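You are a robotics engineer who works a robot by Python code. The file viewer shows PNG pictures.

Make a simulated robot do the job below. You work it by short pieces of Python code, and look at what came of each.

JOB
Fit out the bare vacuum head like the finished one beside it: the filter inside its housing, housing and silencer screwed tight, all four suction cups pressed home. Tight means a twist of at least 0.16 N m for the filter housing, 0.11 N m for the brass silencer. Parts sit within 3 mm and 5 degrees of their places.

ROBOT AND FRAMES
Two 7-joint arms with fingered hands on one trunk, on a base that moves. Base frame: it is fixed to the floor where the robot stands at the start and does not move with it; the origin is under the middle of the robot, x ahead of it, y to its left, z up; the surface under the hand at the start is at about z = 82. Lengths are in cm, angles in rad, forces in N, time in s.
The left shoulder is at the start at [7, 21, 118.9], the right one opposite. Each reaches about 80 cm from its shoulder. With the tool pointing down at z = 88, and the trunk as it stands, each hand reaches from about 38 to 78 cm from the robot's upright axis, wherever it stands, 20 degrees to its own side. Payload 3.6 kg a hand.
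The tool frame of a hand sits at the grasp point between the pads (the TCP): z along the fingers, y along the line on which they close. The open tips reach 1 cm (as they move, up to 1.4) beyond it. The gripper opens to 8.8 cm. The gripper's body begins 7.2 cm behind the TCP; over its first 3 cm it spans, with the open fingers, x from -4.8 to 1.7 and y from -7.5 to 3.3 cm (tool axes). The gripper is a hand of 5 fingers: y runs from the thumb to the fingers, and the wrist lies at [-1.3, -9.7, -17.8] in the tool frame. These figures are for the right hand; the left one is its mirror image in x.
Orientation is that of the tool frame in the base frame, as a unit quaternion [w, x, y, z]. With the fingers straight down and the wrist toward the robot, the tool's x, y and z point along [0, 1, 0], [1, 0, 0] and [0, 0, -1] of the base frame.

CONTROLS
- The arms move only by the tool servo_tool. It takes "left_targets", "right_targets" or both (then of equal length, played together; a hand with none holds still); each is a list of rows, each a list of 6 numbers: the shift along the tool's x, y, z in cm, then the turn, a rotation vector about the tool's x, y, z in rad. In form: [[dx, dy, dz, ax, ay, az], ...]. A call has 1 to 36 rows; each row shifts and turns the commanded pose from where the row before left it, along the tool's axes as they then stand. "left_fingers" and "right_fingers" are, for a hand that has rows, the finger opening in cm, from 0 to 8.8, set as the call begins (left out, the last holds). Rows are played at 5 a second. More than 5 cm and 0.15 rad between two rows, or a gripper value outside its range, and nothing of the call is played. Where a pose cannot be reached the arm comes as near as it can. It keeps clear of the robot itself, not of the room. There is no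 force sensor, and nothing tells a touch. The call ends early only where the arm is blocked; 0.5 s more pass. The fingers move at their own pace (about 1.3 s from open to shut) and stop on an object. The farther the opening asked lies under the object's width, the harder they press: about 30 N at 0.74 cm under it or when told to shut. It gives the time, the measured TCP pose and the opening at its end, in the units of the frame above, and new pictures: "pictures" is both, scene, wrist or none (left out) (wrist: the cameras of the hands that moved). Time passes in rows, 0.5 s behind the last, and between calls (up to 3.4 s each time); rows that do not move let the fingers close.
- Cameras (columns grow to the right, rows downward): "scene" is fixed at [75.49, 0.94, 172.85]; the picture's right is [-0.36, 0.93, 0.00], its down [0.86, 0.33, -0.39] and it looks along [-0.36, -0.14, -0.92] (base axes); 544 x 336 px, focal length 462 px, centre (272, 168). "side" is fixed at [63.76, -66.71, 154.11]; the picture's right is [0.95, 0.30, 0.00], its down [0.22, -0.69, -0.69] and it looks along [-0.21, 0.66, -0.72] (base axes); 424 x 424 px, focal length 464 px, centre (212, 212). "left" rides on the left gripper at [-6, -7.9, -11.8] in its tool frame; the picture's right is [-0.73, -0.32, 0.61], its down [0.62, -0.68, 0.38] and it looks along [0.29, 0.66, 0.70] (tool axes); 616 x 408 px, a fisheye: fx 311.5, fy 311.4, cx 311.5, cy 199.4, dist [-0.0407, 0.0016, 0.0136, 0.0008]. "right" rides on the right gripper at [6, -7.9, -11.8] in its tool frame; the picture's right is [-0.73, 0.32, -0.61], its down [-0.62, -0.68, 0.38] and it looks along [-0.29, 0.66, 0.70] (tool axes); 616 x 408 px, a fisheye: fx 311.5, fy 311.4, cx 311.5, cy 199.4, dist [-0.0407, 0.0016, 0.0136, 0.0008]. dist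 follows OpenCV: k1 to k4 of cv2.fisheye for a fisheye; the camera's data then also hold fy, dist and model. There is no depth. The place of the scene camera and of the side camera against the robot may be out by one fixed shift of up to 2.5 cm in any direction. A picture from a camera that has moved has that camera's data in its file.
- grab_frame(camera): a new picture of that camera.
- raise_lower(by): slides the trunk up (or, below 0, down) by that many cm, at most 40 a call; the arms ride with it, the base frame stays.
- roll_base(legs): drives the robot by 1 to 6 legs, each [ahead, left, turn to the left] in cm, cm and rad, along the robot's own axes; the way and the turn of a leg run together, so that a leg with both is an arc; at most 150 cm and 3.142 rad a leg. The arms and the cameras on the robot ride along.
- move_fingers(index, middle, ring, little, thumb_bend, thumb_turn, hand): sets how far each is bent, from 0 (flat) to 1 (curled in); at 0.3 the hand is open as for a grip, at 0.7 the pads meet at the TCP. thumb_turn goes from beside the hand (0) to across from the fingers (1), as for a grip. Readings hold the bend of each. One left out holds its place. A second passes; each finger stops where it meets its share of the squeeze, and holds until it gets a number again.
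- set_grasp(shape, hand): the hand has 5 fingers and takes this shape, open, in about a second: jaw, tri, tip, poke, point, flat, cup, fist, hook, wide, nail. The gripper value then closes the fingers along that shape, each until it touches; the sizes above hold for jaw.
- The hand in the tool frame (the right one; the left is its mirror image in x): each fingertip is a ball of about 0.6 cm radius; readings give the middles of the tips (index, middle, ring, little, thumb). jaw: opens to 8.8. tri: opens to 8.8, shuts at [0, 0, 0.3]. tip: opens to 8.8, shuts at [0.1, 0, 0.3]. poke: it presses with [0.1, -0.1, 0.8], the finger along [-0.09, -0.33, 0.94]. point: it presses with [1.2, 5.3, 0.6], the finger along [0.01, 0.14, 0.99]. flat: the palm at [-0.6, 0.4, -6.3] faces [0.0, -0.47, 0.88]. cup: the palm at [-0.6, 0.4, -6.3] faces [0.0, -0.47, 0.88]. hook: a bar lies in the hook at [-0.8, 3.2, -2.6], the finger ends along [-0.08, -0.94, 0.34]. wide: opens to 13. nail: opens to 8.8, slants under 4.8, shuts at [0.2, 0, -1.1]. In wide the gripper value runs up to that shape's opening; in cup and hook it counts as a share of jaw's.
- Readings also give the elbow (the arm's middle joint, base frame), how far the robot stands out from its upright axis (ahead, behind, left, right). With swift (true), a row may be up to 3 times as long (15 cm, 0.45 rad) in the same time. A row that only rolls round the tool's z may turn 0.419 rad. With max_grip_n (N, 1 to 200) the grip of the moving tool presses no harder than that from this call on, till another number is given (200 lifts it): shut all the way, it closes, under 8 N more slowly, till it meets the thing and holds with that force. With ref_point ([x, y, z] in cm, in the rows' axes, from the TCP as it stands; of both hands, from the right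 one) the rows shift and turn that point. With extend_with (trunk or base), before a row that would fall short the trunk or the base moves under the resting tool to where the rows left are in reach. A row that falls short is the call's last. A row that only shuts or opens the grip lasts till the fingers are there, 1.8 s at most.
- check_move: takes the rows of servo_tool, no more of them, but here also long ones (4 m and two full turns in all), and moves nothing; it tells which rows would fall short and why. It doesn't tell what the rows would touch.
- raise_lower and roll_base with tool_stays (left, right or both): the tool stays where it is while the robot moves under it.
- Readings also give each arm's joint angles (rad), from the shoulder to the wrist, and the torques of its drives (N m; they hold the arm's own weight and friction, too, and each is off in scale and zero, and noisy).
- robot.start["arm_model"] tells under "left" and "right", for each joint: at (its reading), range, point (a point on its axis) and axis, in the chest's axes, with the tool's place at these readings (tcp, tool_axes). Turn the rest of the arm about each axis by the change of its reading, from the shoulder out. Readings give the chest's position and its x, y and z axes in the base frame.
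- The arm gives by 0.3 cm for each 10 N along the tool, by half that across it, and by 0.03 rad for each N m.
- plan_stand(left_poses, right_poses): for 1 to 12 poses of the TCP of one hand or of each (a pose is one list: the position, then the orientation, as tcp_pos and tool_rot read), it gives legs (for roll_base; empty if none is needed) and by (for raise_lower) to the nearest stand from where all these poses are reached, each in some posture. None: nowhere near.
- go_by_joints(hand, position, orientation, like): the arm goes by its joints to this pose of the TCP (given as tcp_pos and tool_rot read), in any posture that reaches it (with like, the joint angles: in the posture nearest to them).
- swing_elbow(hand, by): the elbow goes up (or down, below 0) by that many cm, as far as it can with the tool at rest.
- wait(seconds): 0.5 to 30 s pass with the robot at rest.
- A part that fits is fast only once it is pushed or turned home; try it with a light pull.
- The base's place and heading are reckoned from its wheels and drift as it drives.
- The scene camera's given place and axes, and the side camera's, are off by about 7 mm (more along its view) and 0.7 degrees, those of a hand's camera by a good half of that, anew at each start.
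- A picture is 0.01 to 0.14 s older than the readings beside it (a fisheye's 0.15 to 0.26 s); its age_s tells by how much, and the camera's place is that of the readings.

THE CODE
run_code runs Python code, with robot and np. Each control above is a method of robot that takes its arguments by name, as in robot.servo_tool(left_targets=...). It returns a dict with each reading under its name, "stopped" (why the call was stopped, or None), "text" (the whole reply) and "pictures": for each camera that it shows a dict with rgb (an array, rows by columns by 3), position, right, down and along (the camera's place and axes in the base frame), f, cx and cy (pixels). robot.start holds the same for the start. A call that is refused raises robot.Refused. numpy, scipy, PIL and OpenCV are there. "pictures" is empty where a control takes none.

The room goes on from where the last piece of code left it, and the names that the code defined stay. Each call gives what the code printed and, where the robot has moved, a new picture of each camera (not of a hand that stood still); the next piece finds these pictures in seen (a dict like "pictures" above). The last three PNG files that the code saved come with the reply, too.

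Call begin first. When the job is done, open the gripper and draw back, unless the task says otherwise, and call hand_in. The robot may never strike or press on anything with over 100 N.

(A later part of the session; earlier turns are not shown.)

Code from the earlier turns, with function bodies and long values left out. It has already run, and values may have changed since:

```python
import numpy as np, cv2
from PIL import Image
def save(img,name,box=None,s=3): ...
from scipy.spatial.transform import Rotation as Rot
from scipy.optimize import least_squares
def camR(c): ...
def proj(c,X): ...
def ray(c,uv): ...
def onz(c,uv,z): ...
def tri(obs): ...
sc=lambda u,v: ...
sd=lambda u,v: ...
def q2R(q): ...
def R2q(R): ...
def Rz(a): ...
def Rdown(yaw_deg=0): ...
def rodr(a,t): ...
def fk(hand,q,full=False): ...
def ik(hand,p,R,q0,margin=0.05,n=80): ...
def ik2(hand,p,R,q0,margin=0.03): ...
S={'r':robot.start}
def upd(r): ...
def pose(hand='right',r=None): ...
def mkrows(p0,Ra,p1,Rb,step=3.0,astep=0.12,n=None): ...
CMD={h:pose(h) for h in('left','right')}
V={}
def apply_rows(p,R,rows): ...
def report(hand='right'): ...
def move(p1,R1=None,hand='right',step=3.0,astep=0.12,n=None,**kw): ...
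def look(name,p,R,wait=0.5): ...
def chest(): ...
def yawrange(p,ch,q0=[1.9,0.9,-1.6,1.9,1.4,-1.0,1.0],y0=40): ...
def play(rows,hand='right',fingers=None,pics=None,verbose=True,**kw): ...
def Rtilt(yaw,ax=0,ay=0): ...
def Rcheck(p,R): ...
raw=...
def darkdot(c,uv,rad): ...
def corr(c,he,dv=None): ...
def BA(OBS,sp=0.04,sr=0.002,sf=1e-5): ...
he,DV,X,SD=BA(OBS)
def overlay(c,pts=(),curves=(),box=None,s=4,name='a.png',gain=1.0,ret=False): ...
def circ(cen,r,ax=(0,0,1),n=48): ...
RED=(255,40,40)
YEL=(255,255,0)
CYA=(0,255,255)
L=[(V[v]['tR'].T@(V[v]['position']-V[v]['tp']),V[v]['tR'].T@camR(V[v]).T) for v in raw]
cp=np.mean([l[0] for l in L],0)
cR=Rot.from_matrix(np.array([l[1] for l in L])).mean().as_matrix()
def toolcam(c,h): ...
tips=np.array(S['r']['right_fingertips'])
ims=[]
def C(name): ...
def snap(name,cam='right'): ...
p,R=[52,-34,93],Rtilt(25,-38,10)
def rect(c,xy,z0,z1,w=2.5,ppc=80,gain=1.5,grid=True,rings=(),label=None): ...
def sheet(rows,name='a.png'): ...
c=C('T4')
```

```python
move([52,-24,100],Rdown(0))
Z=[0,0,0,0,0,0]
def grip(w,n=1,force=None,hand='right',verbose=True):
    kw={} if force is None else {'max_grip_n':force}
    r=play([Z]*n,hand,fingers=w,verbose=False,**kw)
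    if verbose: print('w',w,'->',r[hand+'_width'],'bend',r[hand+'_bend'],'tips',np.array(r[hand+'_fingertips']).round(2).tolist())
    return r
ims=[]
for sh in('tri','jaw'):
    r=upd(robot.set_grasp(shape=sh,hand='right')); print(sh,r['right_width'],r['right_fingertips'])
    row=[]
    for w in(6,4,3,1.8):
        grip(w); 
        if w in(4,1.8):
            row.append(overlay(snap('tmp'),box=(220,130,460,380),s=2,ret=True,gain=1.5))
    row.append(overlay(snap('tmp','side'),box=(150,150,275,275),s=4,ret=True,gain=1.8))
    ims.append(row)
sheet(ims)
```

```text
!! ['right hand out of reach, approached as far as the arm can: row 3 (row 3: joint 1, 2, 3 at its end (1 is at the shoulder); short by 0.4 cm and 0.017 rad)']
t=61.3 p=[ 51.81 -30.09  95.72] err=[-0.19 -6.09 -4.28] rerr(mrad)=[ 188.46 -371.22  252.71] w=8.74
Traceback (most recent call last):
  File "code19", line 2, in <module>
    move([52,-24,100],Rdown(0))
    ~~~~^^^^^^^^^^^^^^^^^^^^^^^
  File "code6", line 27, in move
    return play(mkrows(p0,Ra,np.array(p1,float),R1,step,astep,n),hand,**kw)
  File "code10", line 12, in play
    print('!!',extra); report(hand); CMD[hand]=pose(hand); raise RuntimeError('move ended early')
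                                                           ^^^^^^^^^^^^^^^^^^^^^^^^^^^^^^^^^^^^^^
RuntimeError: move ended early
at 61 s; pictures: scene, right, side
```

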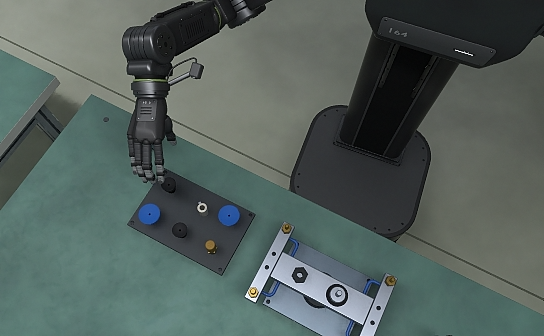

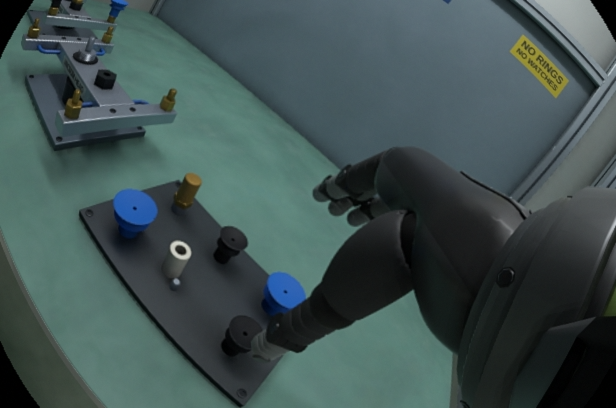

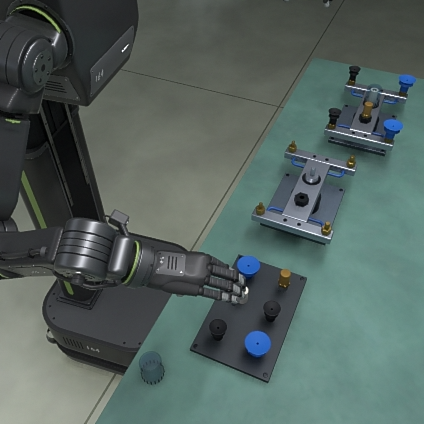

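```python
print(S['r']['right_joint angles'],S['r']['right_elbow'])
p,R=pose()
for d in([0,0,10],[3,-3,10],[5,-6,9]):
    Rcheck(p+d,R)
```

```text
[2.951, 2.522, -2.56, 2.073, 1.208, -1.171, -0.297] [11.88, -31.95, 95.12]
[ 51.81 -30.09 105.72] every row is in reach
[ 54.81 -33.09 105.72] right hand would fall short: row 2 (row 2: joint 1, 3 at its end (1 is at the shoulder); short by 1.9 cm and 0.0 rad; another posture of the arm reaches the last pose; with extend_with the robot looks
[ 56.81 -36.09 104.72] right hand would fall short: row 1, 2, 3, 4 (row 1: joint 1, 3 at its end (1 is at the shoulder); short by 2.0 cm and 0.0 rad; another posture of the arm reaches the last pose; with extend_with the ro
at 61 s; pictures: scene, side
```

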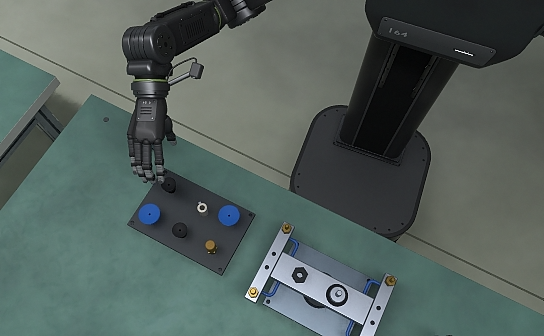

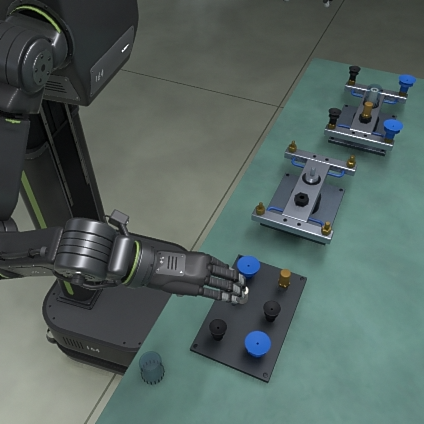

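```python
def move(p1,R1=None,hand='right',step=3.0,astep=0.12,n=None,check=True,**kw):
    p0,Ra=CMD[hand]
    if R1 is None: R1=Ra
    rows=mkrows(p0,Ra,np.array(p1,float),R1,step,astep,n)
    if check and (np.linalg.norm(np.array(p1)-p0)>3 or np.linalg.norm(Rot.from_matrix(Ra.T@R1).as_rotvec())>0.1):
        t=robot.check_move(**{hand+'_targets':rows if len(rows)<=36 else mkrows(p0,Ra,np.array(p1,float),R1,n=36)})['text'].split('\n')[0]
        if not t.startswith('every'): raise RuntimeError('check: '+t)
    return play(rows,hand,**kw)
def report(hand='right'):
    p,R=pose(hand); pc,Rc=CMD[hand]; r=S['r']
    print(f"t={r['time_s']} p={p} err={p-pc} rerr={(Rot.from_matrix(R@Rc.T).as_rotvec()*1000).round(0)} w={r[hand+'_width']} q={np.array(r[hand+'_joint angles'])}")
def joints_to(tp,R,q0=[1.55,0.9,-1.84,1.8,1.3,-0.72,0.4],hand='right'):
    tp=np.array(tp,float); q,ok=ik(hand,tp-chest()[0],R,q0,n=200); print(q,ok)
    r=upd(robot.go_by_joints(hand=hand,position=[float(x) for x in tp],orientation=R2q(R),like=[float(x) for x in q]))
    CMD[hand]=(tp,R); report(hand)
p,R=pose(); move(p+[0,0,10],R)
joints_to([56,-18,105],Rdown(20))
move([56,-20,99],Rdown(0))
Z=[0,0,0,0,0,0]
def grip(w,n=1,force=None,hand='right',verbose=True):
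    kw={} if force is None else {'max_grip_n':force}
    r=play([Z]*n,hand,fingers=w,verbose=False,**kw)
    if verbose: print('w',w,'->',r[hand+'_width'],'bend',r[hand+'_bend'],'tips',np.array(r[hand+'_fingertips']).round(2).tolist())
    return r
ims=[]
for sh in('tri','jaw'):
    r=upd(robot.set_grasp(shape=sh,hand='right')); print(sh,r['right_width'],r['right_fingertips'])
    row=[]
    for w in(6,4,3,1.8):
        grip(w); 
        if w in(4,1.8):
            row.append(overlay(snap('tmp'),box=(220,130,460,380),s=2,ret=True,gain=1.5))
    row.append(overlay(snap('tmp','side'),box=(180,150,305,275),s=4,ret=True,gain=1.8))
    ims.append(row)
sheet(ims)
```

```text
t=62.7 p=[ 51.93 -30.12 105.63] err=[ 0.12 -0.03 -0.09] rerr=[-0. -0.  2.] w=8.74 q=[ 2.76  2.08 -2.43  2.14  1.43 -1.    0.01]
[ 1.84  1.29 -1.75  2.09  1.37 -1.03  0.53] True
t=64.7 p=[ 56.01 -17.97 105.11] err=[0.01 0.03 0.11] rerr=[-2.  1.  2.] w=8.74 q=[ 1.79  1.3  -1.69  2.1   1.36 -1.05  0.53]
t=65.9 p=[ 55.87 -19.98  99.06] err=[-0.13  0.02  0.06] rerr=[-6.  3. -4.] w=8.74 q=[ 1.67  1.29 -1.75  2.17  1.   -1.11  1.03]
tri 8.62 [[0.67, 4.86, 0.22], [-0.67, 5.04, 0.31], [-2.1, -0.61, -4.23], [-3.1, -0.69, -4.84], [0.04, -5.04, 0.09]]
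w 6 -> 5.87 bend [0.42, 0.43, 0.95, 0.96, 0.45, 0.99] tips [[0.71, 3.58, 0.47], [-0.7, 3.58, 0.4], [-2.11, -0.55, -4.58], [-3.08, -0.71, -5.2], [-0.02, -3.62, 0.21]]
w 4 -> 4.03 bend [0.52, 0.52, 0.95, 0.96, 0.51, 1.0] tips [[0.63, 2.62, 0.26], [-0.72, 2.6, 0.19], [-2.11, -0.55, -4.58], [-3.08, -0.71, -5.2], [-0.04, -2.7, 0.27]]
w 3 -> 2.76 bend [0.56, 0.57, 0.95, 0.96, 0.58, 1.0] tips [[0.65, 2.15, 0.37], [-0.73, 2.13, 0.33], [-2.11, -0.55, -4.58], [-3.08, -0.71, -5.2], [-0.04, -2.19, 0.28]]
w 1.8 -> 1.63 bend [0.62, 0.62, 0.95, 0.96, 0.63, 1.0] tips [[0.7, 1.4, 0.31], [-0.67, 1.51, 0.32], [-2.11, -0.53, -4.73], [-3.08, -0.71, -5.2], [-0.03, -1.4, 0.34]]
jaw 8.0 [[0.5, 5.01, 0.17], [-0.97, 4.93, 0.44], [-2.29, 4.35, 0.13], [-3.56, 4.01, -1.2], [0.0, -4.98, 0.07]]
w 6 -> 6.04 bend [0.42, 0.43, 0.42, 0.45, 0.42, 0.99] tips [[0.48, 3.6, 0.26], [-0.94, 3.62, 0.32], [-2.31, 3.67, 0.06], [-3.5, 3.48, -1.02], [-0.08, -3.58, 0.22]]
w 4 -> 4.0 bend [0.52, 0.52, 0.52, 0.52, 0.51, 1.0] tips [[0.54, 2.45, 0.32], [-0.92, 2.59, 0.29], [-2.27, 2.71, 0.09], [-3.54, 2.74, -1.03], [0.0, -2.62, 0.21]]
w 3 -> 2.98 bend [0.57, 0.57, 0.56, 0.56, 0.57, 1.0] tips [[0.5, 2.14, 0.31], [-0.89, 2.08, 0.35], [-2.29, 2.18, -0.11], [-3.55, 2.28, -1.06], [-0.02, -2.17, 0.33]]
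w 1.8 -> 1.63 bend [0.61, 0.62, 0.62, 0.61, 0.63, 1.0] tips [[0.51, 1.52, 0.44], [-0.82, 1.49, 0.29], [-2.31, 1.46, -0.01], [-3.57, 1.71, -1.02], [-0.05, -1.5, 0.3]]
at 77 s; pictures: scene, right, side, a.png
```

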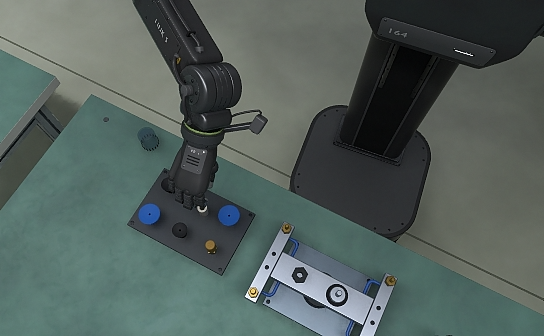

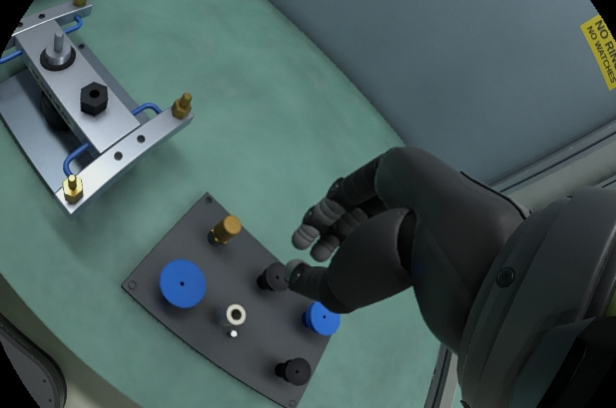

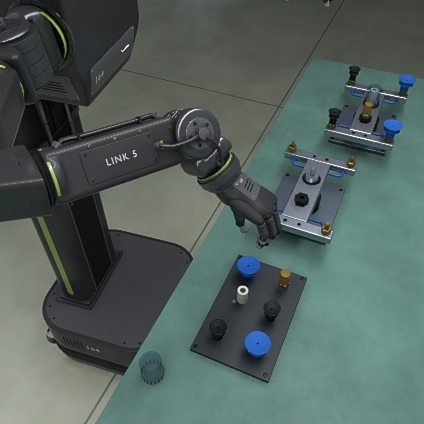

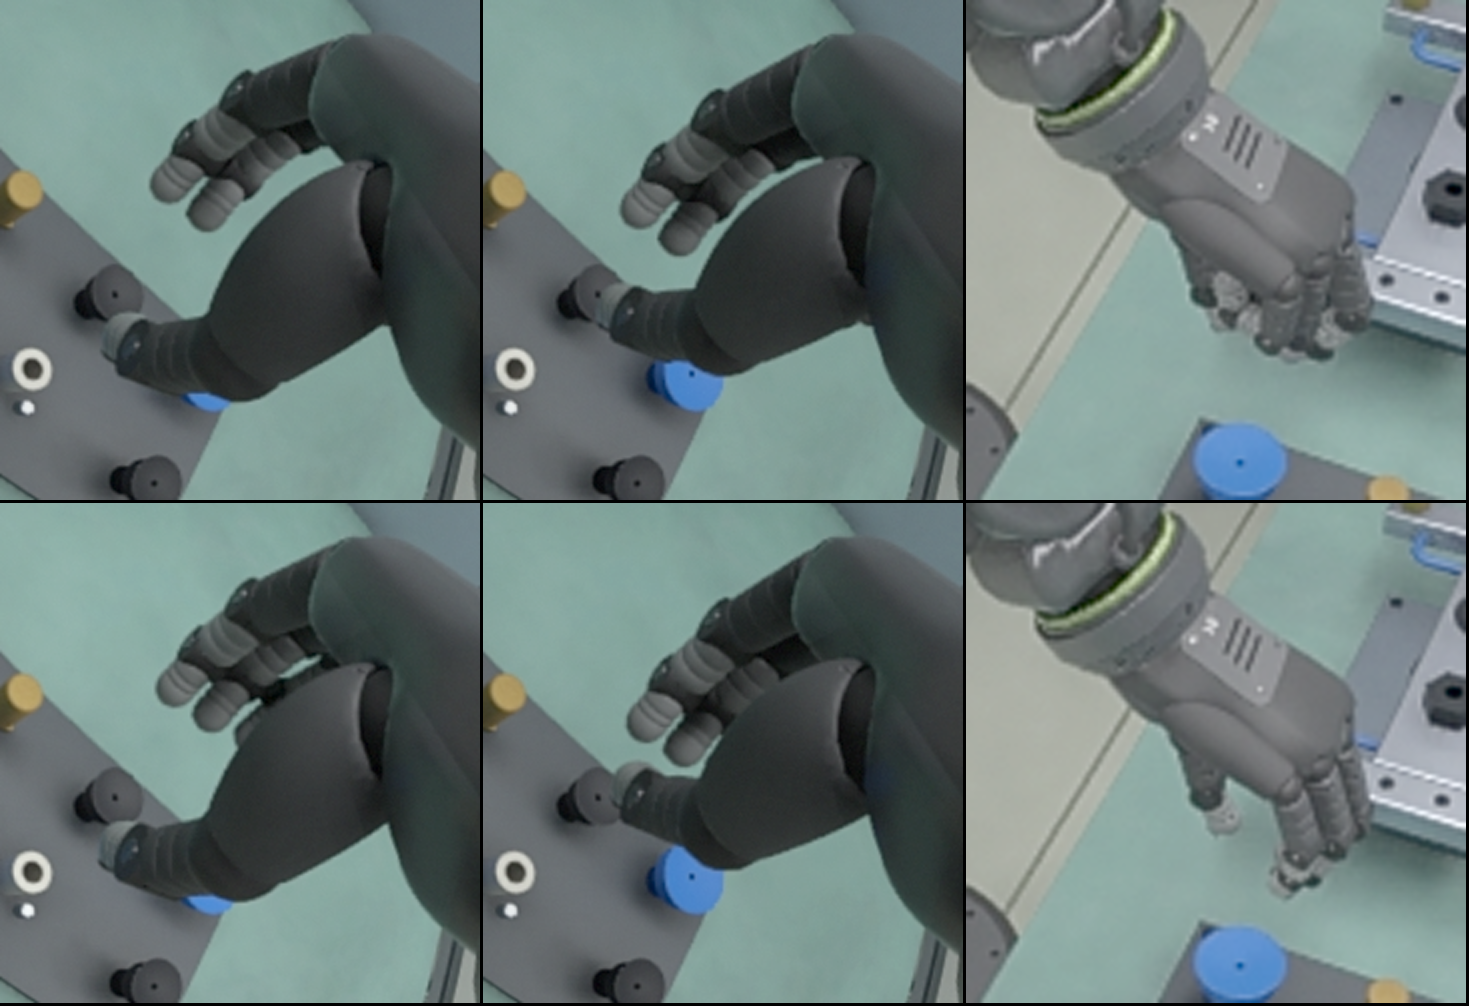

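```python
r=upd(robot.set_grasp(shape='tri',hand='right'))
# rigid head model
hc=np.mean([X[k] for k in('hA','hB','hC','hD')],0); la=(X['hA']+X['hB']-X['hC']-X['hD']); la[2]=0; la/=np.linalg.norm(la); lb=np.array([la[1],-la[0],0])
for k in('n1','n2','n3','n4','port','spig','hA','hB','hC','hD'): print(k,(X[k]-hc)@lb,(X[k]-hc)@la,X[k][2])
sheet([[rect(C('H5'),X['spig'],86.5,93.2,gain=1.3,label='spig'),rect(C('H5'),X['port'],86.5,93.2,gain=2.5,label='port'),rect(C('H5'),X['n3'],86.5,93.2,w=1.3,label='n3'),rect(C('H5'),X['n4'],86.5,93.2,w=1.3,label='n4')],
[rect(C('F1'),X['ffilter'],86.5,94.5,gain=1.5,label='f housing'),rect(C('F1'),X['fsil'],86.5,94.5,gain=2,label='f sil'),rect(C('T3'),X['htop'],80.5,88.5,label='housing')]])
```

```text
n1 -6.617322062905073 -10.482182696917862 90.5002533941455
n2 6.576824810616307 -10.469733534335289 90.55839448677987
n3 -6.577892107000624 10.491314020533293 90.56144306243826
n4 6.660258673096474 10.511349482103249 90.54436688969153
port 0.028020029847604683 -4.48610341327373 89.39850621744148
spig 0.03050985567809201 3.017222564599271 91.10979088520719
hA -1.4028875786121136 10.488738273280372 88.09444377335457
hB 1.4028875786121098 10.495399201332944 88.07600745038137
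hC -1.410477802723169 -10.476555769633405 88.05094041730469
hD 1.4104778027231581 -10.507581704979913 88.03798170785656
at 78 s; pictures: scene, right, side, a.png
```

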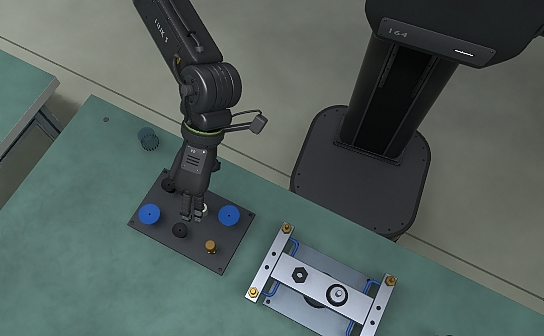

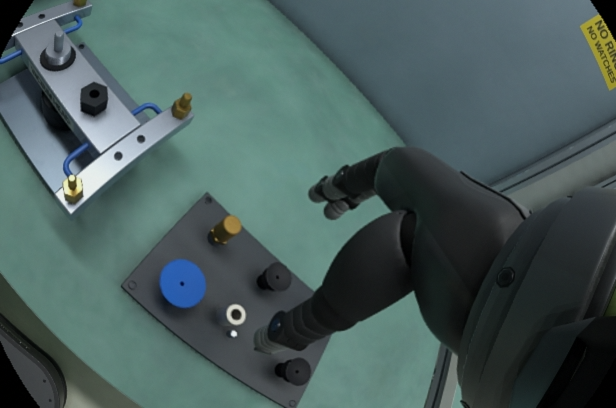

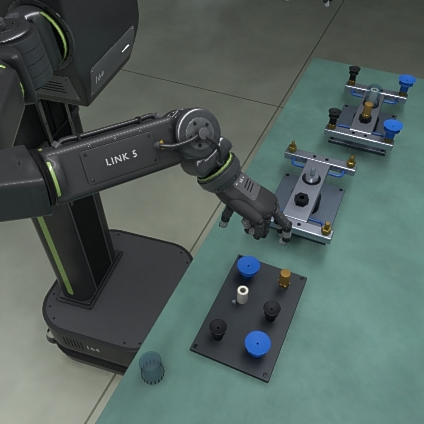

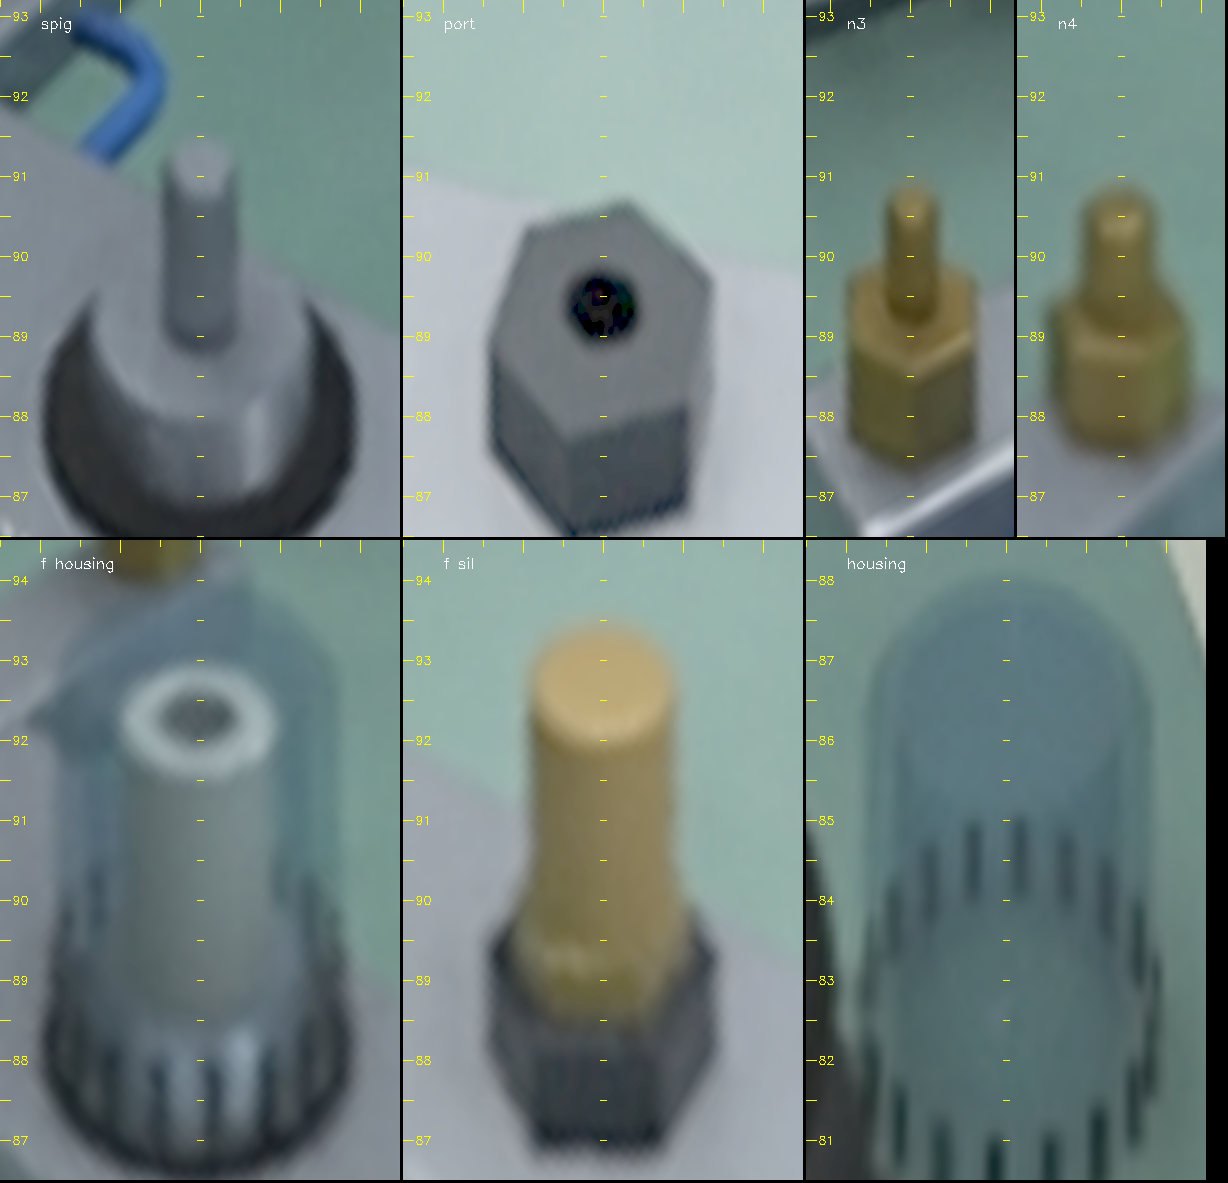

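```python
HP=lambda a,b,z:np.r_[(hc+a*lb+b*la)[:2],z]
TG={'n1':HP(-6.6,-10.5,90.55),'n2':HP(6.6,-10.5,90.55),'n3':HP(-6.6,10.5,90.55),'n4':HP(6.6,10.5,90.55),'port':HP(0,-4.5,89.4),'spig':HP(0,3,91.11)}
print(TG)
cpL=np.array([-6,-7.9,-11.8]); cRL=np.array([[-0.73,-0.32,0.61],[0.62,-0.68,0.38],[0.29,0.66,0.70]]).T
def leftpose(tg,yaw,ax,ay,uv,d):
    R=Rtilt(yaw,ax,ay); c=dict(V['L1']); c['position']=np.zeros(3); c['right'],c['down'],c['along']=(R@cRL).T
    _,dd=ray(c,uv); cam=np.array(tg)-d*dd; p=cam-R@cpL
    print('az',np.degrees(np.arctan2(-dd[1],-dd[0])).round(),'el',np.degrees(np.arcsin(-dd[2])).round(),'cam',cam,'tcp',p,'wrist',p+R@[1.3,-9.7,-17.8],'thumb',p+R@[0,-5,0],'dist',np.linalg.norm(p-tg).round(1))
    return p,R
for a in((-70,-25,0,(450,150),26),(-70,-30,15,(450,150),26),(-60,-25,15,(450,130),27),(-70,-20,20,(430,130),27)):
    p,R=leftpose(TG['spig'],*a)
    print(robot.check_move(left_targets=mkrows(*CMD['left'],p,R))['text'].split('\n')[0][:200])
```

```text
{'n1': array([54.29, -5.25, 90.55]), 'n2': array([67.4 , -6.79, 90.55]), 'n3': array([56.74, 15.61, 90.55]), 'n4': array([69.85, 14.07, 90.55]), 'port': array([61.55, -0.06, 89.4 ]), 'spig': array([62.42,  7.39, 91.11])}
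az 100.0 el 31.0 cam [ 58.62  29.39 104.43] tcp [68.41 20.03 97.08] wrist [ 64.06  35.8  109.11] thumb [66.86 24.29 94.96] dist 15.2
every row is in reach
az 111.0 el 27.0 cam [ 54.01  29.02 102.83] tcp [65.91 20.28 98.38] wrist [ 57.65  35.68 108.75] thumb [64.74 24.47 95.91] dist 15.2
every row is in reach
az 119.0 el 30.0 cam [ 51.17  28.   104.43] tcp [64.25 21.98 98.93] wrist [ 53.79  34.77 110.75] thumb [62.23 26.05 96.84] dist 16.7
every row is in reach
az 116.0 el 31.0 cam [ 52.36  28.17 105.11] tcp [64.7  20.93 99.38] wrist [ 55.61  33.76 112.24] thumb [63.38 25.45 97.7 ] dist 16.0
every row is in reach
at 79 s; pictures: scene, right, side
```

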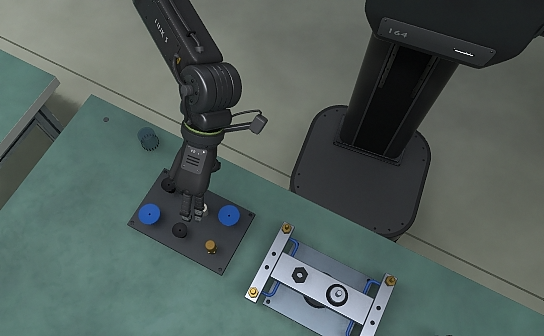

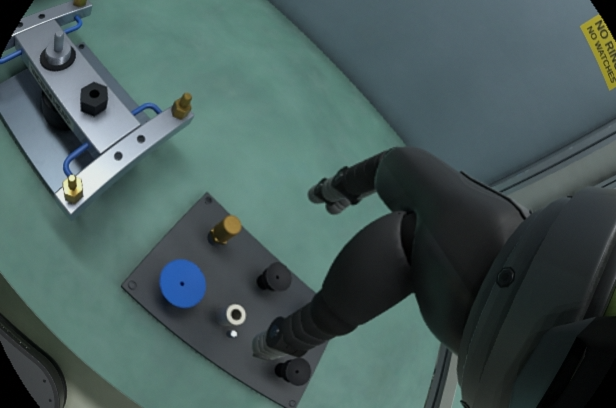

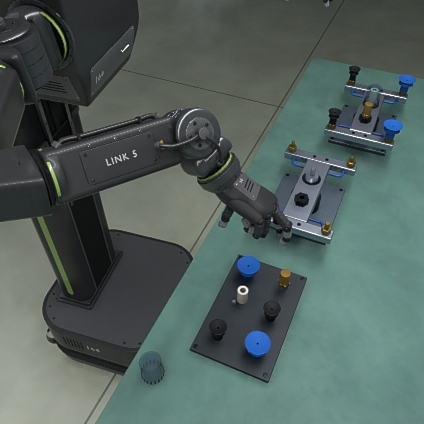

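```python
r=upd(robot.set_grasp(shape='fist',hand='left'))
pL,RL=leftpose(TG['spig'],-70,-30,15,(450,150),26)
move(pL+[0,0,8],RL,'left'); move(pL,RL,'left')
upd(robot.wait(seconds=1.0))
c=snap('L2','left'); 
overlay(c,pts=[(np.array(list(TG.values())+[X[k] for k in('hA','hB','hC','hD','bNL','bFL','bNR')]),RED)],box=(300,0,616,330),s=4)
```

```text
az 111.0 el 27.0 cam [ 54.01  29.02 102.83] tcp [65.91 20.28 98.38] wrist [ 57.65  35.68 108.75] thumb [64.74 24.47 95.91] dist 15.2
t=83.4 p=[ 65.6   20.34 106.4 ] err=[-0.31  0.06  0.02] rerr=[-6. -2. -1.] w=0.0 q=[ 1.56  0.98 -1.62  1.72  2.31 -0.44 -1.08]
t=84.6 p=[65.52 20.27 98.46] err=[-0.39 -0.01  0.08] rerr=[-6.  1.  2.] w=0.0 q=[ 1.31  0.95 -1.51  1.67  2.32 -0.39 -1.27]
at 86 s; pictures: scene, left, side, a.png
```

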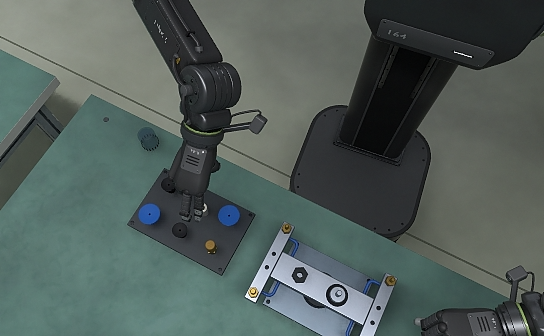

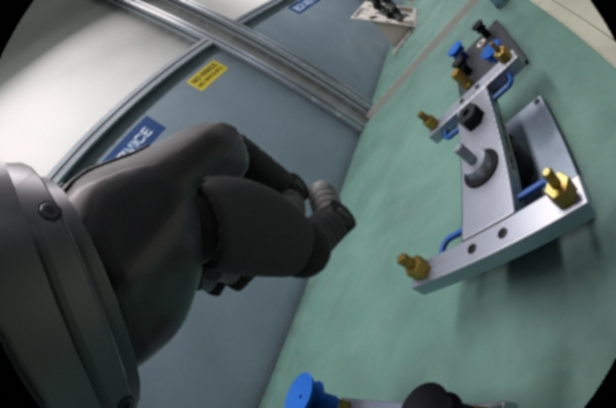

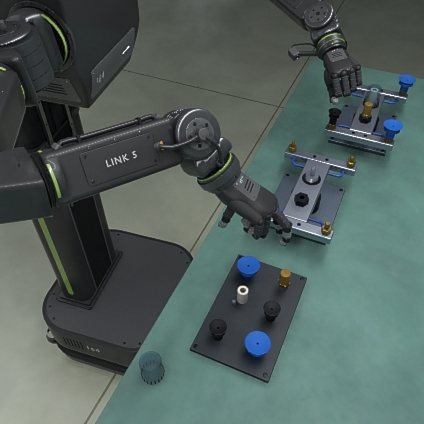

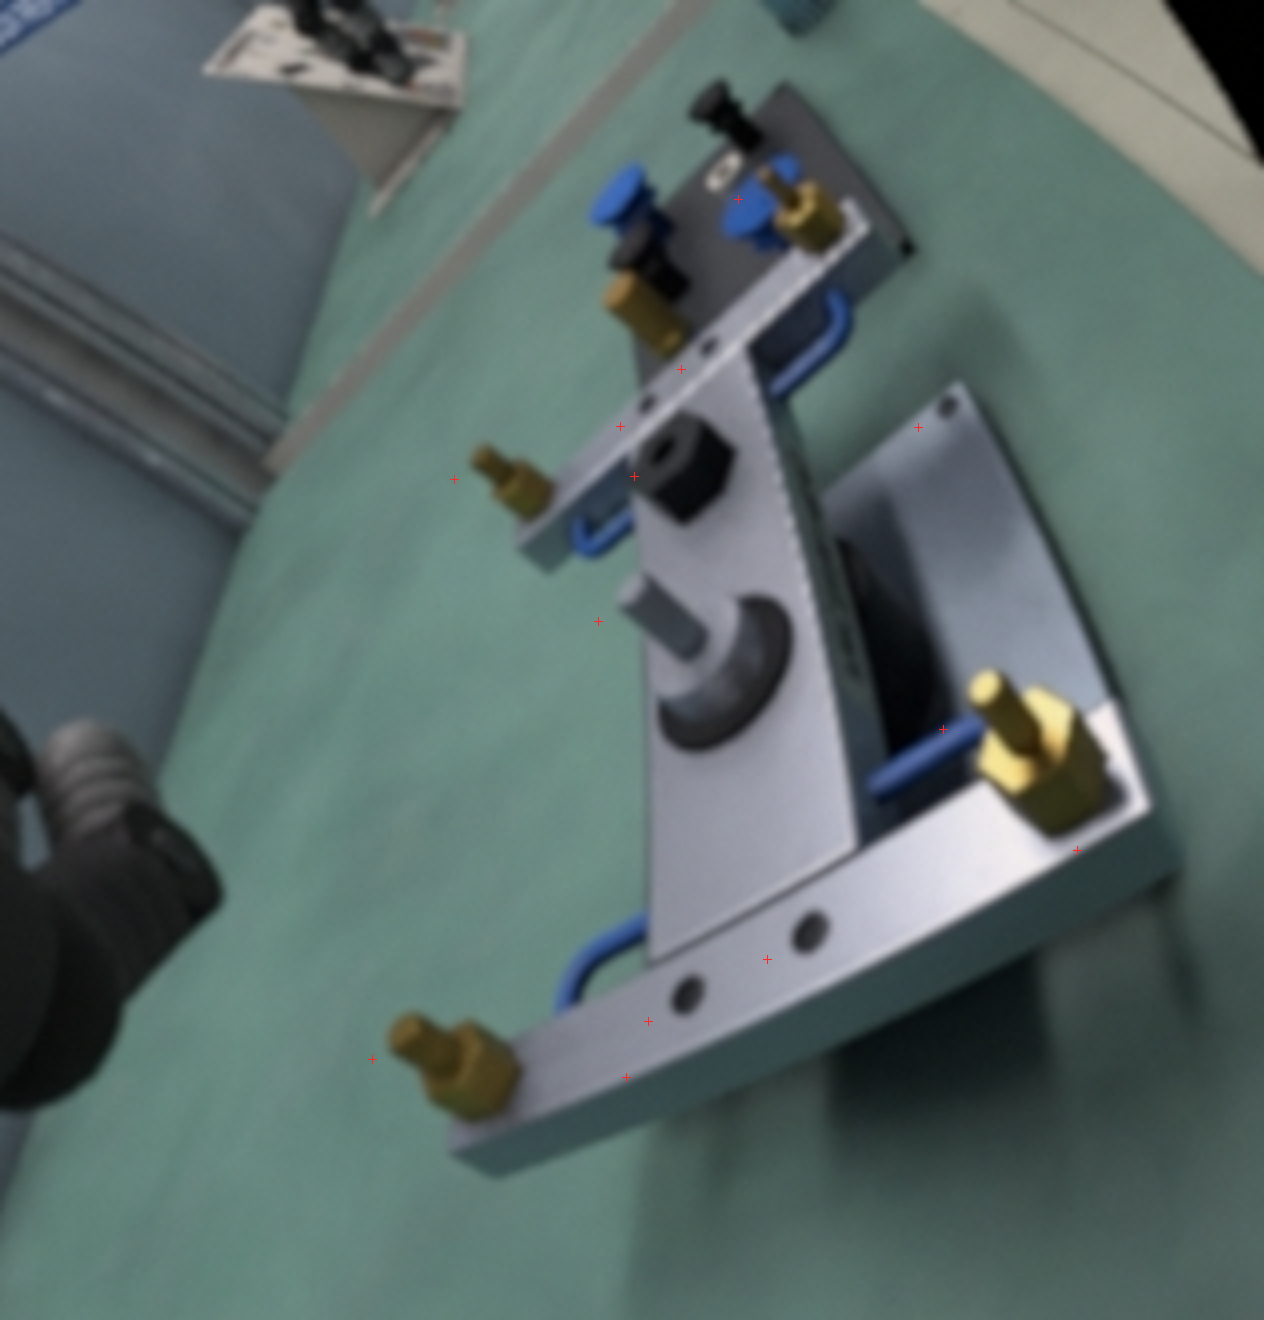

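```python
LM={'hA':HP(-1.4,10.5,88.065),'hB':HP(1.4,10.5,88.065),'hC':HP(-1.4,-10.5,88.065),'hD':HP(1.4,-10.5,88.065)}
for k in('bNL','bNR','bFL','bFR'): print(k,(X[k]-hc)@lb,(X[k]-hc)@la,X[k][2])
LM.update({'bNL':HP(-6.2,7.7,83.08),'bNR':HP(-6.2,-7.7,83.08),'bFL':HP(6.2,7.7,83.08),'bFR':HP(6.2,-7.7,83.08)})
KP={**X,**LM,**TG}
ob=dict(hA=(811,932),hB=(687,995),hC=(709,346),hD=(647,404),bNR=(947,406),spig=(634,591),port=(663,451),n1=(764,175),n2=(482,455),n3=(986,686),n4=(407,1030),filter=(724,172),sil=(620,289))
uv=np.array([[300+(a+.5)/4-.5,(b+.5)/4-.5] for a,b in ob.values()]); XX=np.array([KP[k] for k in ob])
r_=least_squares(lambda h:np.r_[(proj(corr(V['L2'],h),XX)-uv).ravel()/0.5,h/np.r_[[.6]*3,[.01]*3]],np.zeros(6))
heL=r_.x; print(heL[:3],heL[3:]*1000); print((r_.fun[:-6]*.5).reshape(-1,2).T)
def cam(c): return corr(c,heL if c['cam']=='left' else he)
def finddot(c,Xp,r_cm=0.33,search=4):
    # dark disc on a horizontal plane: returns pixel of its centre and a quality
    g=cv2.GaussianBlur(c['rgb'].astype(np.float32).mean(2),(0,0),0.5)
    u0=proj(c,Xp)
    if not(8<u0[0]<g.shape[1]-8 and 8<u0[1]<g.shape[0]-8): return None
    inn=np.vstack([proj(c,circ(Xp,r_cm*f,n=16)[:-1]) for f in(.35,.7)])-u0; out=np.vstack([proj(c,circ(Xp,r_cm*f,n=16)[:-1]) for f in(1.35,1.7)])-u0
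    from scipy.ndimage import map_coordinates as mc
    ds=np.array([(a,b) for a in np.arange(-search,search+.1,.25) for b in np.arange(-search,search+.1,.25)])
    smp=lambda o:mc(g,[(u0[1]+ds[:,1,None]+o[None,:,1]),(u0[0]+ds[:,0,None]+o[None,:,0])],order=1,mode='nearest')
    I,O=smp(inn),smp(out); sc_=O.mean(1)-I.mean(1)-0.5*O.std(1)-0.5*I.std(1); i=np.argmax(sc_)
    ql=(np.percentile(O[i],10)-np.percentile(I[i],90))/O[i].mean()
    w=np.clip(sc_-0.85*sc_[i],0,None)*(np.linalg.norm(ds-ds[i],axis=1)<2.5)
    if sc_[i]<8 or ql<0.12: return None
    return u0+(w@ds)/w.sum()
def locate(c,verbose=True,sp=0.08,sr=0.003):
    h=heL if c['cam']=='left' else he; c0=corr(c,h); ks=[];uv=[]
    for k,Xp in LM.items():
        u=finddot(c0,Xp,0.33)
        if u is not None: ks.append(k); uv.append(u)
    if not ks: print('no marks'); return c0
    XX=np.array([LM[k] for k in ks]); uv=np.array(uv); c=dict(c)
    if 'tp' not in c: c['tp']=c['position']+15*c['along']
    r_=least_squares(lambda d:np.r_[(np.atleast_2d(proj(corr(c,h,d),XX))-uv).ravel()/0.25,d/np.r_[[sp]*3,[sr]*3]],np.zeros(6),loss='soft_l1',f_scale=2)
    if verbose: print(c['cam'],'marks',ks,'maxres',np.abs(r_.fun[:-6]*.25).max().round(2),'d',r_.x[:3],(r_.x[3:]*1000).round(1))
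    c1=corr(c,h,r_.x); c1['dv']=r_.x
    if 'tR' in c: c1['tp']=c['tp']+r_.x[:3]; c1['tR']=Rot.from_rotvec(r_.x[3:]).as_matrix()@c['tR']
    return c1
for v in('L2','H1','H3','H4','H5','H6'): locate(V[v])
```

```text
bNL -6.179007876253722 7.689155101081093 83.10046496678775
bNR -6.202505432492052 -7.6898654180943415 83.08870729787246
bFL 6.144760965364189 7.627957567705664 83.22295502306541
bFR 6.245966339519887 -7.72809468617769 82.97857222598455
[-0.28  0.51  0.37] [ -4.36 -13.17  -2.48]
[[-0.47  0.13 -0.09  0.13 -0.05 -0.33  0.24  0.44 -0.08  0.39 -0.13 -0.06 -0.17]
 [-0.7  -0.62  0.   -0.23 -0.33 -0.26 -0.15  0.06  0.49  0.68  0.68 -0.2   0.59]]
left marks ['hA', 'hB', 'bNR'] maxres 0.07 d [-0.02 -0.03  0.01] [-0.7  0.7  0.6]
right marks ['hA', 'hB', 'hC', 'hD', 'bNL', 'bNR'] maxres 0.11 d [ 0.03  0.   -0.01] [-1.  -1.2  1.3]
right marks ['hA', 'hB', 'hC', 'hD', 'bNL', 'bNR', 'bFL', 'bFR'] maxres 0.29 d [-0.03  0.03 -0.12] [1.8 0.1 0.4]
right marks ['hA', 'hB', 'hC', 'hD', 'bNL', 'bFL', 'bFR'] maxres 0.62 d [ 0.03  0.11 -0.03] [-2.5  0.8 -2.3]
right marks ['hA', 'hB', 'hC', 'bNL', 'bNR'] maxres 0.14 d [-0.06  0.04  0.06] [1.2 0.5 1.7]
right marks ['hA', 'hB', 'hC', 'hD', 'bNL', 'bNR', 'bFL'] maxres 0.17 d [ 0.12 -0.11 -0.02] [-2.9 -1.2  0.6]
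at 86 s; pictures: none, as the robot has not moved
```

```python
YW=20
def rings(xy,zr,col=RED): return [(circ([xy[0],xy[1],z],r),col) for z,r in zr]
def toolaxis(c,z0=0,z1=4,col=CYA):
    return [(np.array([c['tp']+c['tR']@[0,0,z0],c['tp']+c['tR']@[0,0,z1]]),col)]
F=X['filter']
move([F[0],F[1],92],Rdown(YW),fingers=4.0)
move([F[0],F[1],87.5],step=1.5)
upd(robot.wait(seconds=0.6)); report()
c=cam(snap('f0')); print(c['tp'])
overlay(c,curves=rings(F,[(85.81,.95),(82.8,.95)])+toolaxis(c),box=(180,150,400,350),s=5,gain=1.3)
```

```text
t=86.9 p=[ 55.4  -22.62  91.94] err=[-0.03 -0.09 -0.06] rerr=[-2.  4.  2.] w=3.45 q=[ 1.53  1.37 -1.82  2.03  1.14 -0.72  0.48]
t=88.2 p=[ 55.34 -22.51  87.51] err=[-0.09  0.02  0.01] rerr=[-2.  4. -1.] w=3.93 q=[ 1.43  1.33 -1.84  1.98  1.02 -0.62  0.56]
t=88.8 p=[ 55.34 -22.51  87.51] err=[-0.09  0.02  0.01] rerr=[-0.  3. -1.] w=3.93 q=[ 1.43  1.33 -1.84  1.98  1.02 -0.62  0.56]
[ 55.45 -22.5   87.46]
at 89 s; pictures: scene, right, side, a.png
```

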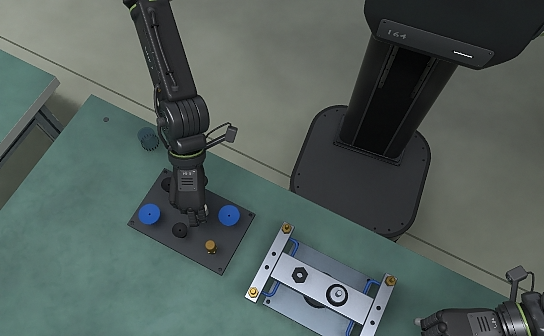

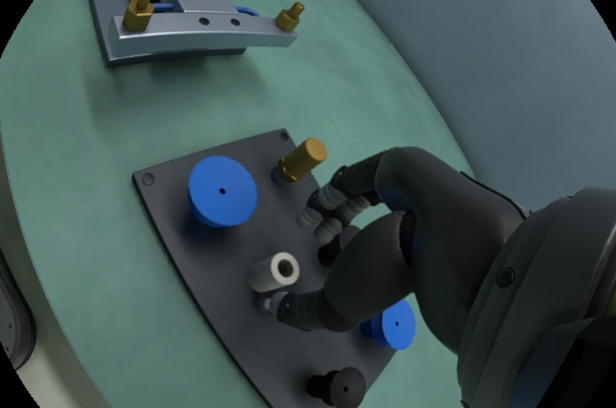

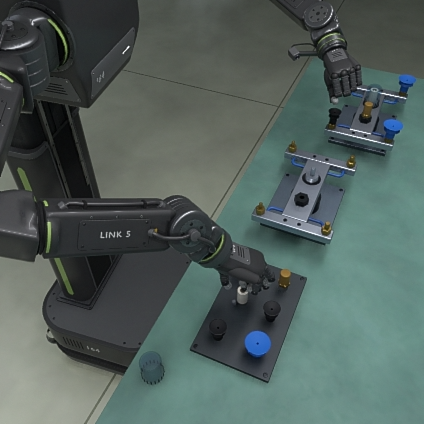

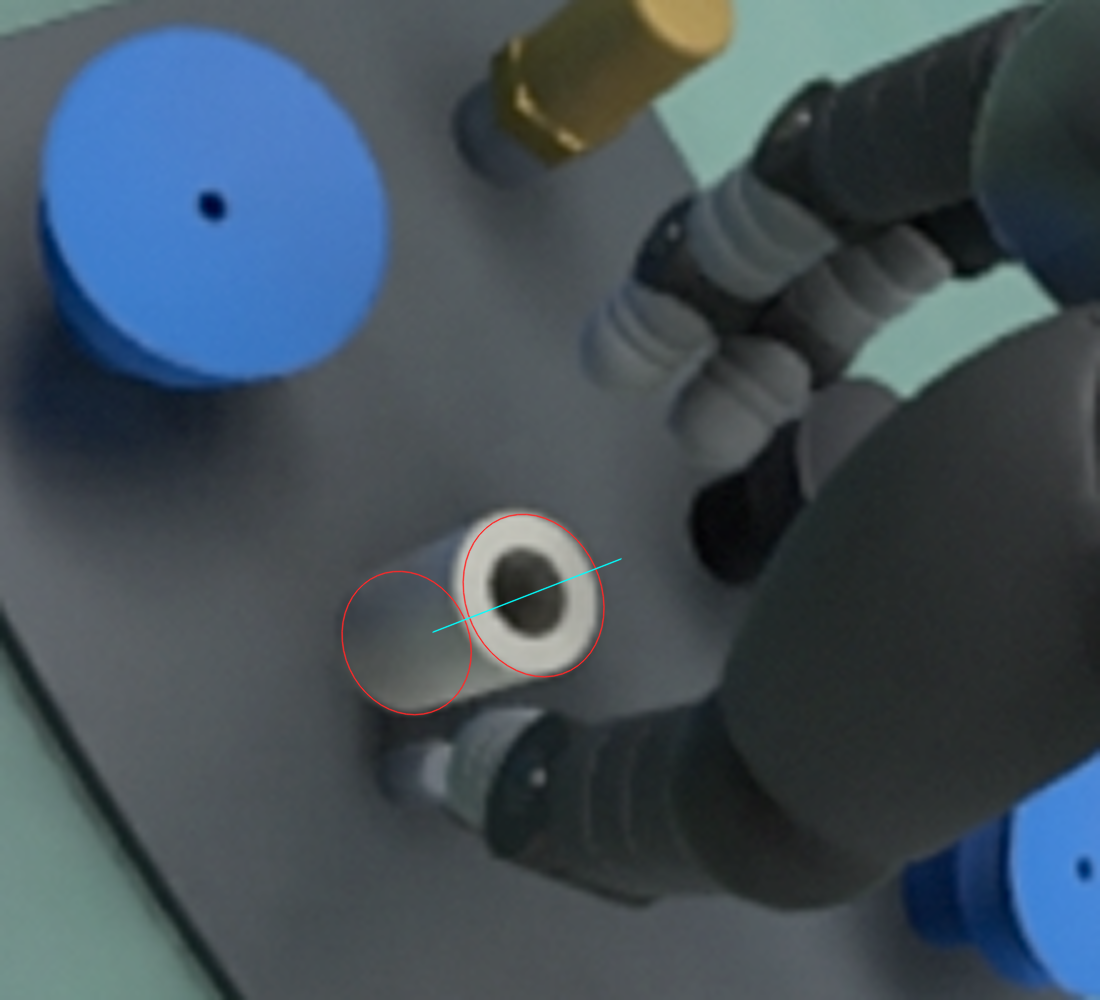

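```python
move([F[0]-0.05,F[1],85.3],step=0.8)
c0=cam(snap('f1'))
grip(2.6); grip(0,force=8); upd(robot.wait(seconds=0.6)); report(); print(S['r']['right_fingertips'])
c=cam(snap('f2')); print(c0['tp'],c['tp'])
sheet([[overlay(cc,curves=rings(F,[(85.81,.95),(82.8,.95)])+toolaxis(cc),box=(240,190,360,320),s=6,gain=1.3,ret=True) for cc in(c0,c)]])
```

```text
t=89.9 p=[ 55.25 -22.64  85.44] err=[-0.13 -0.11  0.14] rerr=[-2.  4. -1.] w=3.93 q=[ 1.38  1.31 -1.85  1.94  0.95 -0.57  0.6 ]
w 2.6 -> 2.51 bend [0.59, 0.58, 0.95, 0.96, 0.59, 1.0] tips [[0.71, 1.93, 0.24], [-0.68, 1.86, 0.4], [-2.13, -0.58, -4.64], [-2.97, -0.71, -5.25], [-0.03, -2.11, 0.32]]
w 0 -> 1.14 bend [0.64, 0.64, 0.97, 0.98, 0.65, 1.0] tips [[0.68, 1.14, 0.37], [-0.74, 1.21, 0.36], [-2.1, -0.64, -4.93], [-3.03, -0.75, -5.43], [0.08, -1.18, 0.37]]
t=93.1 p=[ 55.24 -22.64  85.45] err=[-0.14 -0.11  0.15] rerr=[-0.  3. -1.] w=1.22 q=[ 1.38  1.31 -1.85  1.94  0.95 -0.57  0.6 ]
[[0.68, 1.14, 0.37], [-0.74, 1.21, 0.36], [-1.99, -0.58, -5.17], [-3.03, -0.56, -5.88], [0.02, -1.15, 0.42]]
[ 55.25 -22.59  85.38] [ 55.25 -22.59  85.39]
at 93 s; pictures: scene, right, side, a.png
```

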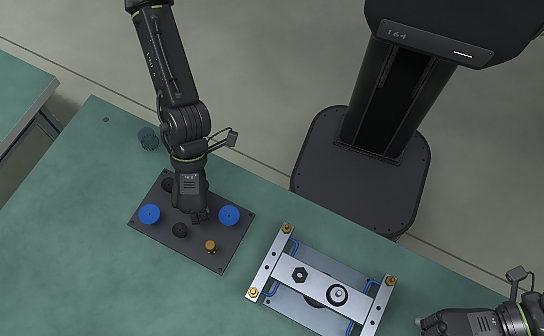

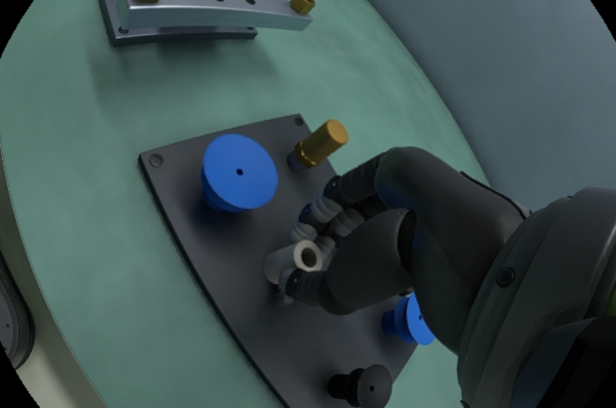

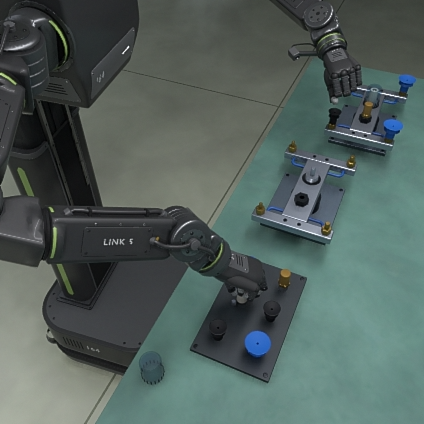

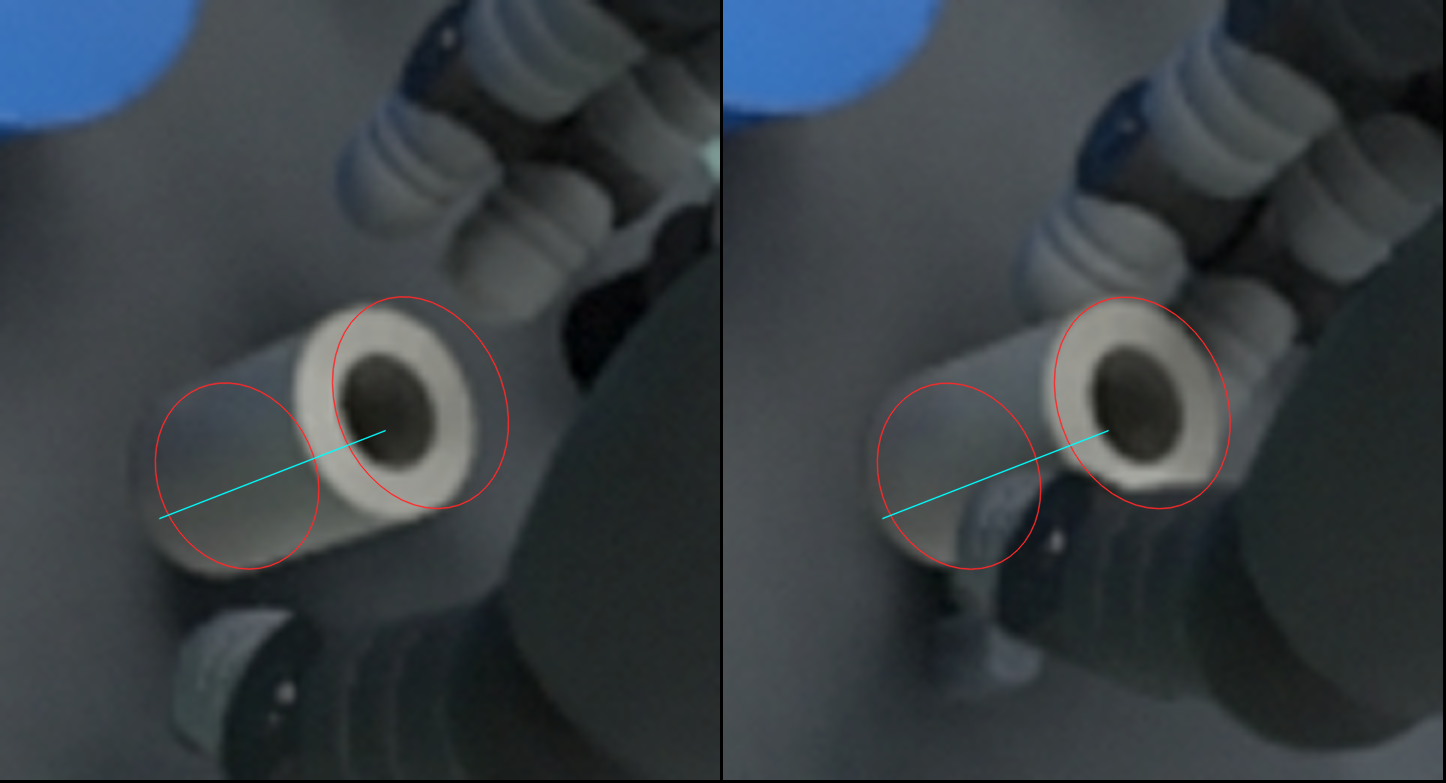

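```python
p=CMD['right'][0]
move(p+[0,0,2.4],step=0.8); move([p[0],p[1],97],step=2.5)
G=TG['spig']
move([G[0],G[1],97],step=3); move([G[0],G[1],94.7],step=1)
def both(tag,wait=0.7):
    if wait: upd(robot.wait(seconds=wait))
    a=locate(snap(tag+'R')); b=locate(snap(tag+'L','left')); print('tcp by marks',a['tp'],'cmd',CMD['right'][0],'tilt',(a['tR'][:,2]*1000).round(0)); return a,b
a,b=both('f3')
def two(a,b,G,z0,z1,rg=(),w=2.6,ppc=130,gain=1.4,name='a.png',vl=()):
    ims=[]
    for c in(a,b):
        d=np.array(G[:2])-c['position'][:2]; d/=np.linalg.norm(d)
        im=rect(c,G,z0,z1,w=w,ppc=ppc,gain=gain,rings=rg,label=f"{c['cam']} e=({d[1]:.2f},{-d[0]:.2f})")
        for u in vl:
            for y in range(0,im.shape[0],14): cv2.line(im,(int(round((u+w)*ppc)),y),(int(round((u+w)*ppc)),y+3),CYA,1)
        ims.append(im)
    sheet([ims],name)
two(a,b,G,88,96.5,rg=[(91.11,.4),(92.1,.95),(95.1,.95)])
```

```text
t=94.4 p=[ 55.23 -22.51  87.6 ] err=[-0.15  0.02 -0.1 ] rerr=[-0.  3. -1.] w=1.09 q=[ 1.42  1.33 -1.83  1.98  1.02 -0.63  0.56]
t=95.9 p=[ 55.31 -22.61  96.83] err=[-0.07 -0.08 -0.17] rerr=[-2.  4. -1.] w=1.1 q=[ 1.55  1.41 -1.69  2.07  1.24 -0.85  0.43]
t=98.8 p=[62.29  7.4  96.99] err=[-0.13  0.01 -0.01] rerr=[-3.  2. -1.] w=1.18 q=[ 1.51  0.47 -1.63  1.76  0.94 -1.15  1.09]
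t=99.8 p=[62.38  7.47 94.63] err=[-0.04  0.08 -0.07] rerr=[-0.  3.  2.] w=1.08 q=[ 1.46  0.47 -1.66  1.74  0.88 -1.11  1.11]
right marks ['hA', 'hB', 'bNL', 'bFR'] maxres 0.08 d [ 0.02 -0.04 -0.05] [ 0.5  0.  -0.5]
left marks ['hA', 'hB'] maxres 0.1 d [-0.07 -0.14  0.04] [-2.1  1.4 -0.3]
tcp by marks [62.39  7.47 94.64] cmd [62.42  7.39 94.7 ] tilt [    1.    -3. -1000.]
at 101 s; pictures: scene, right, side, a.png
```

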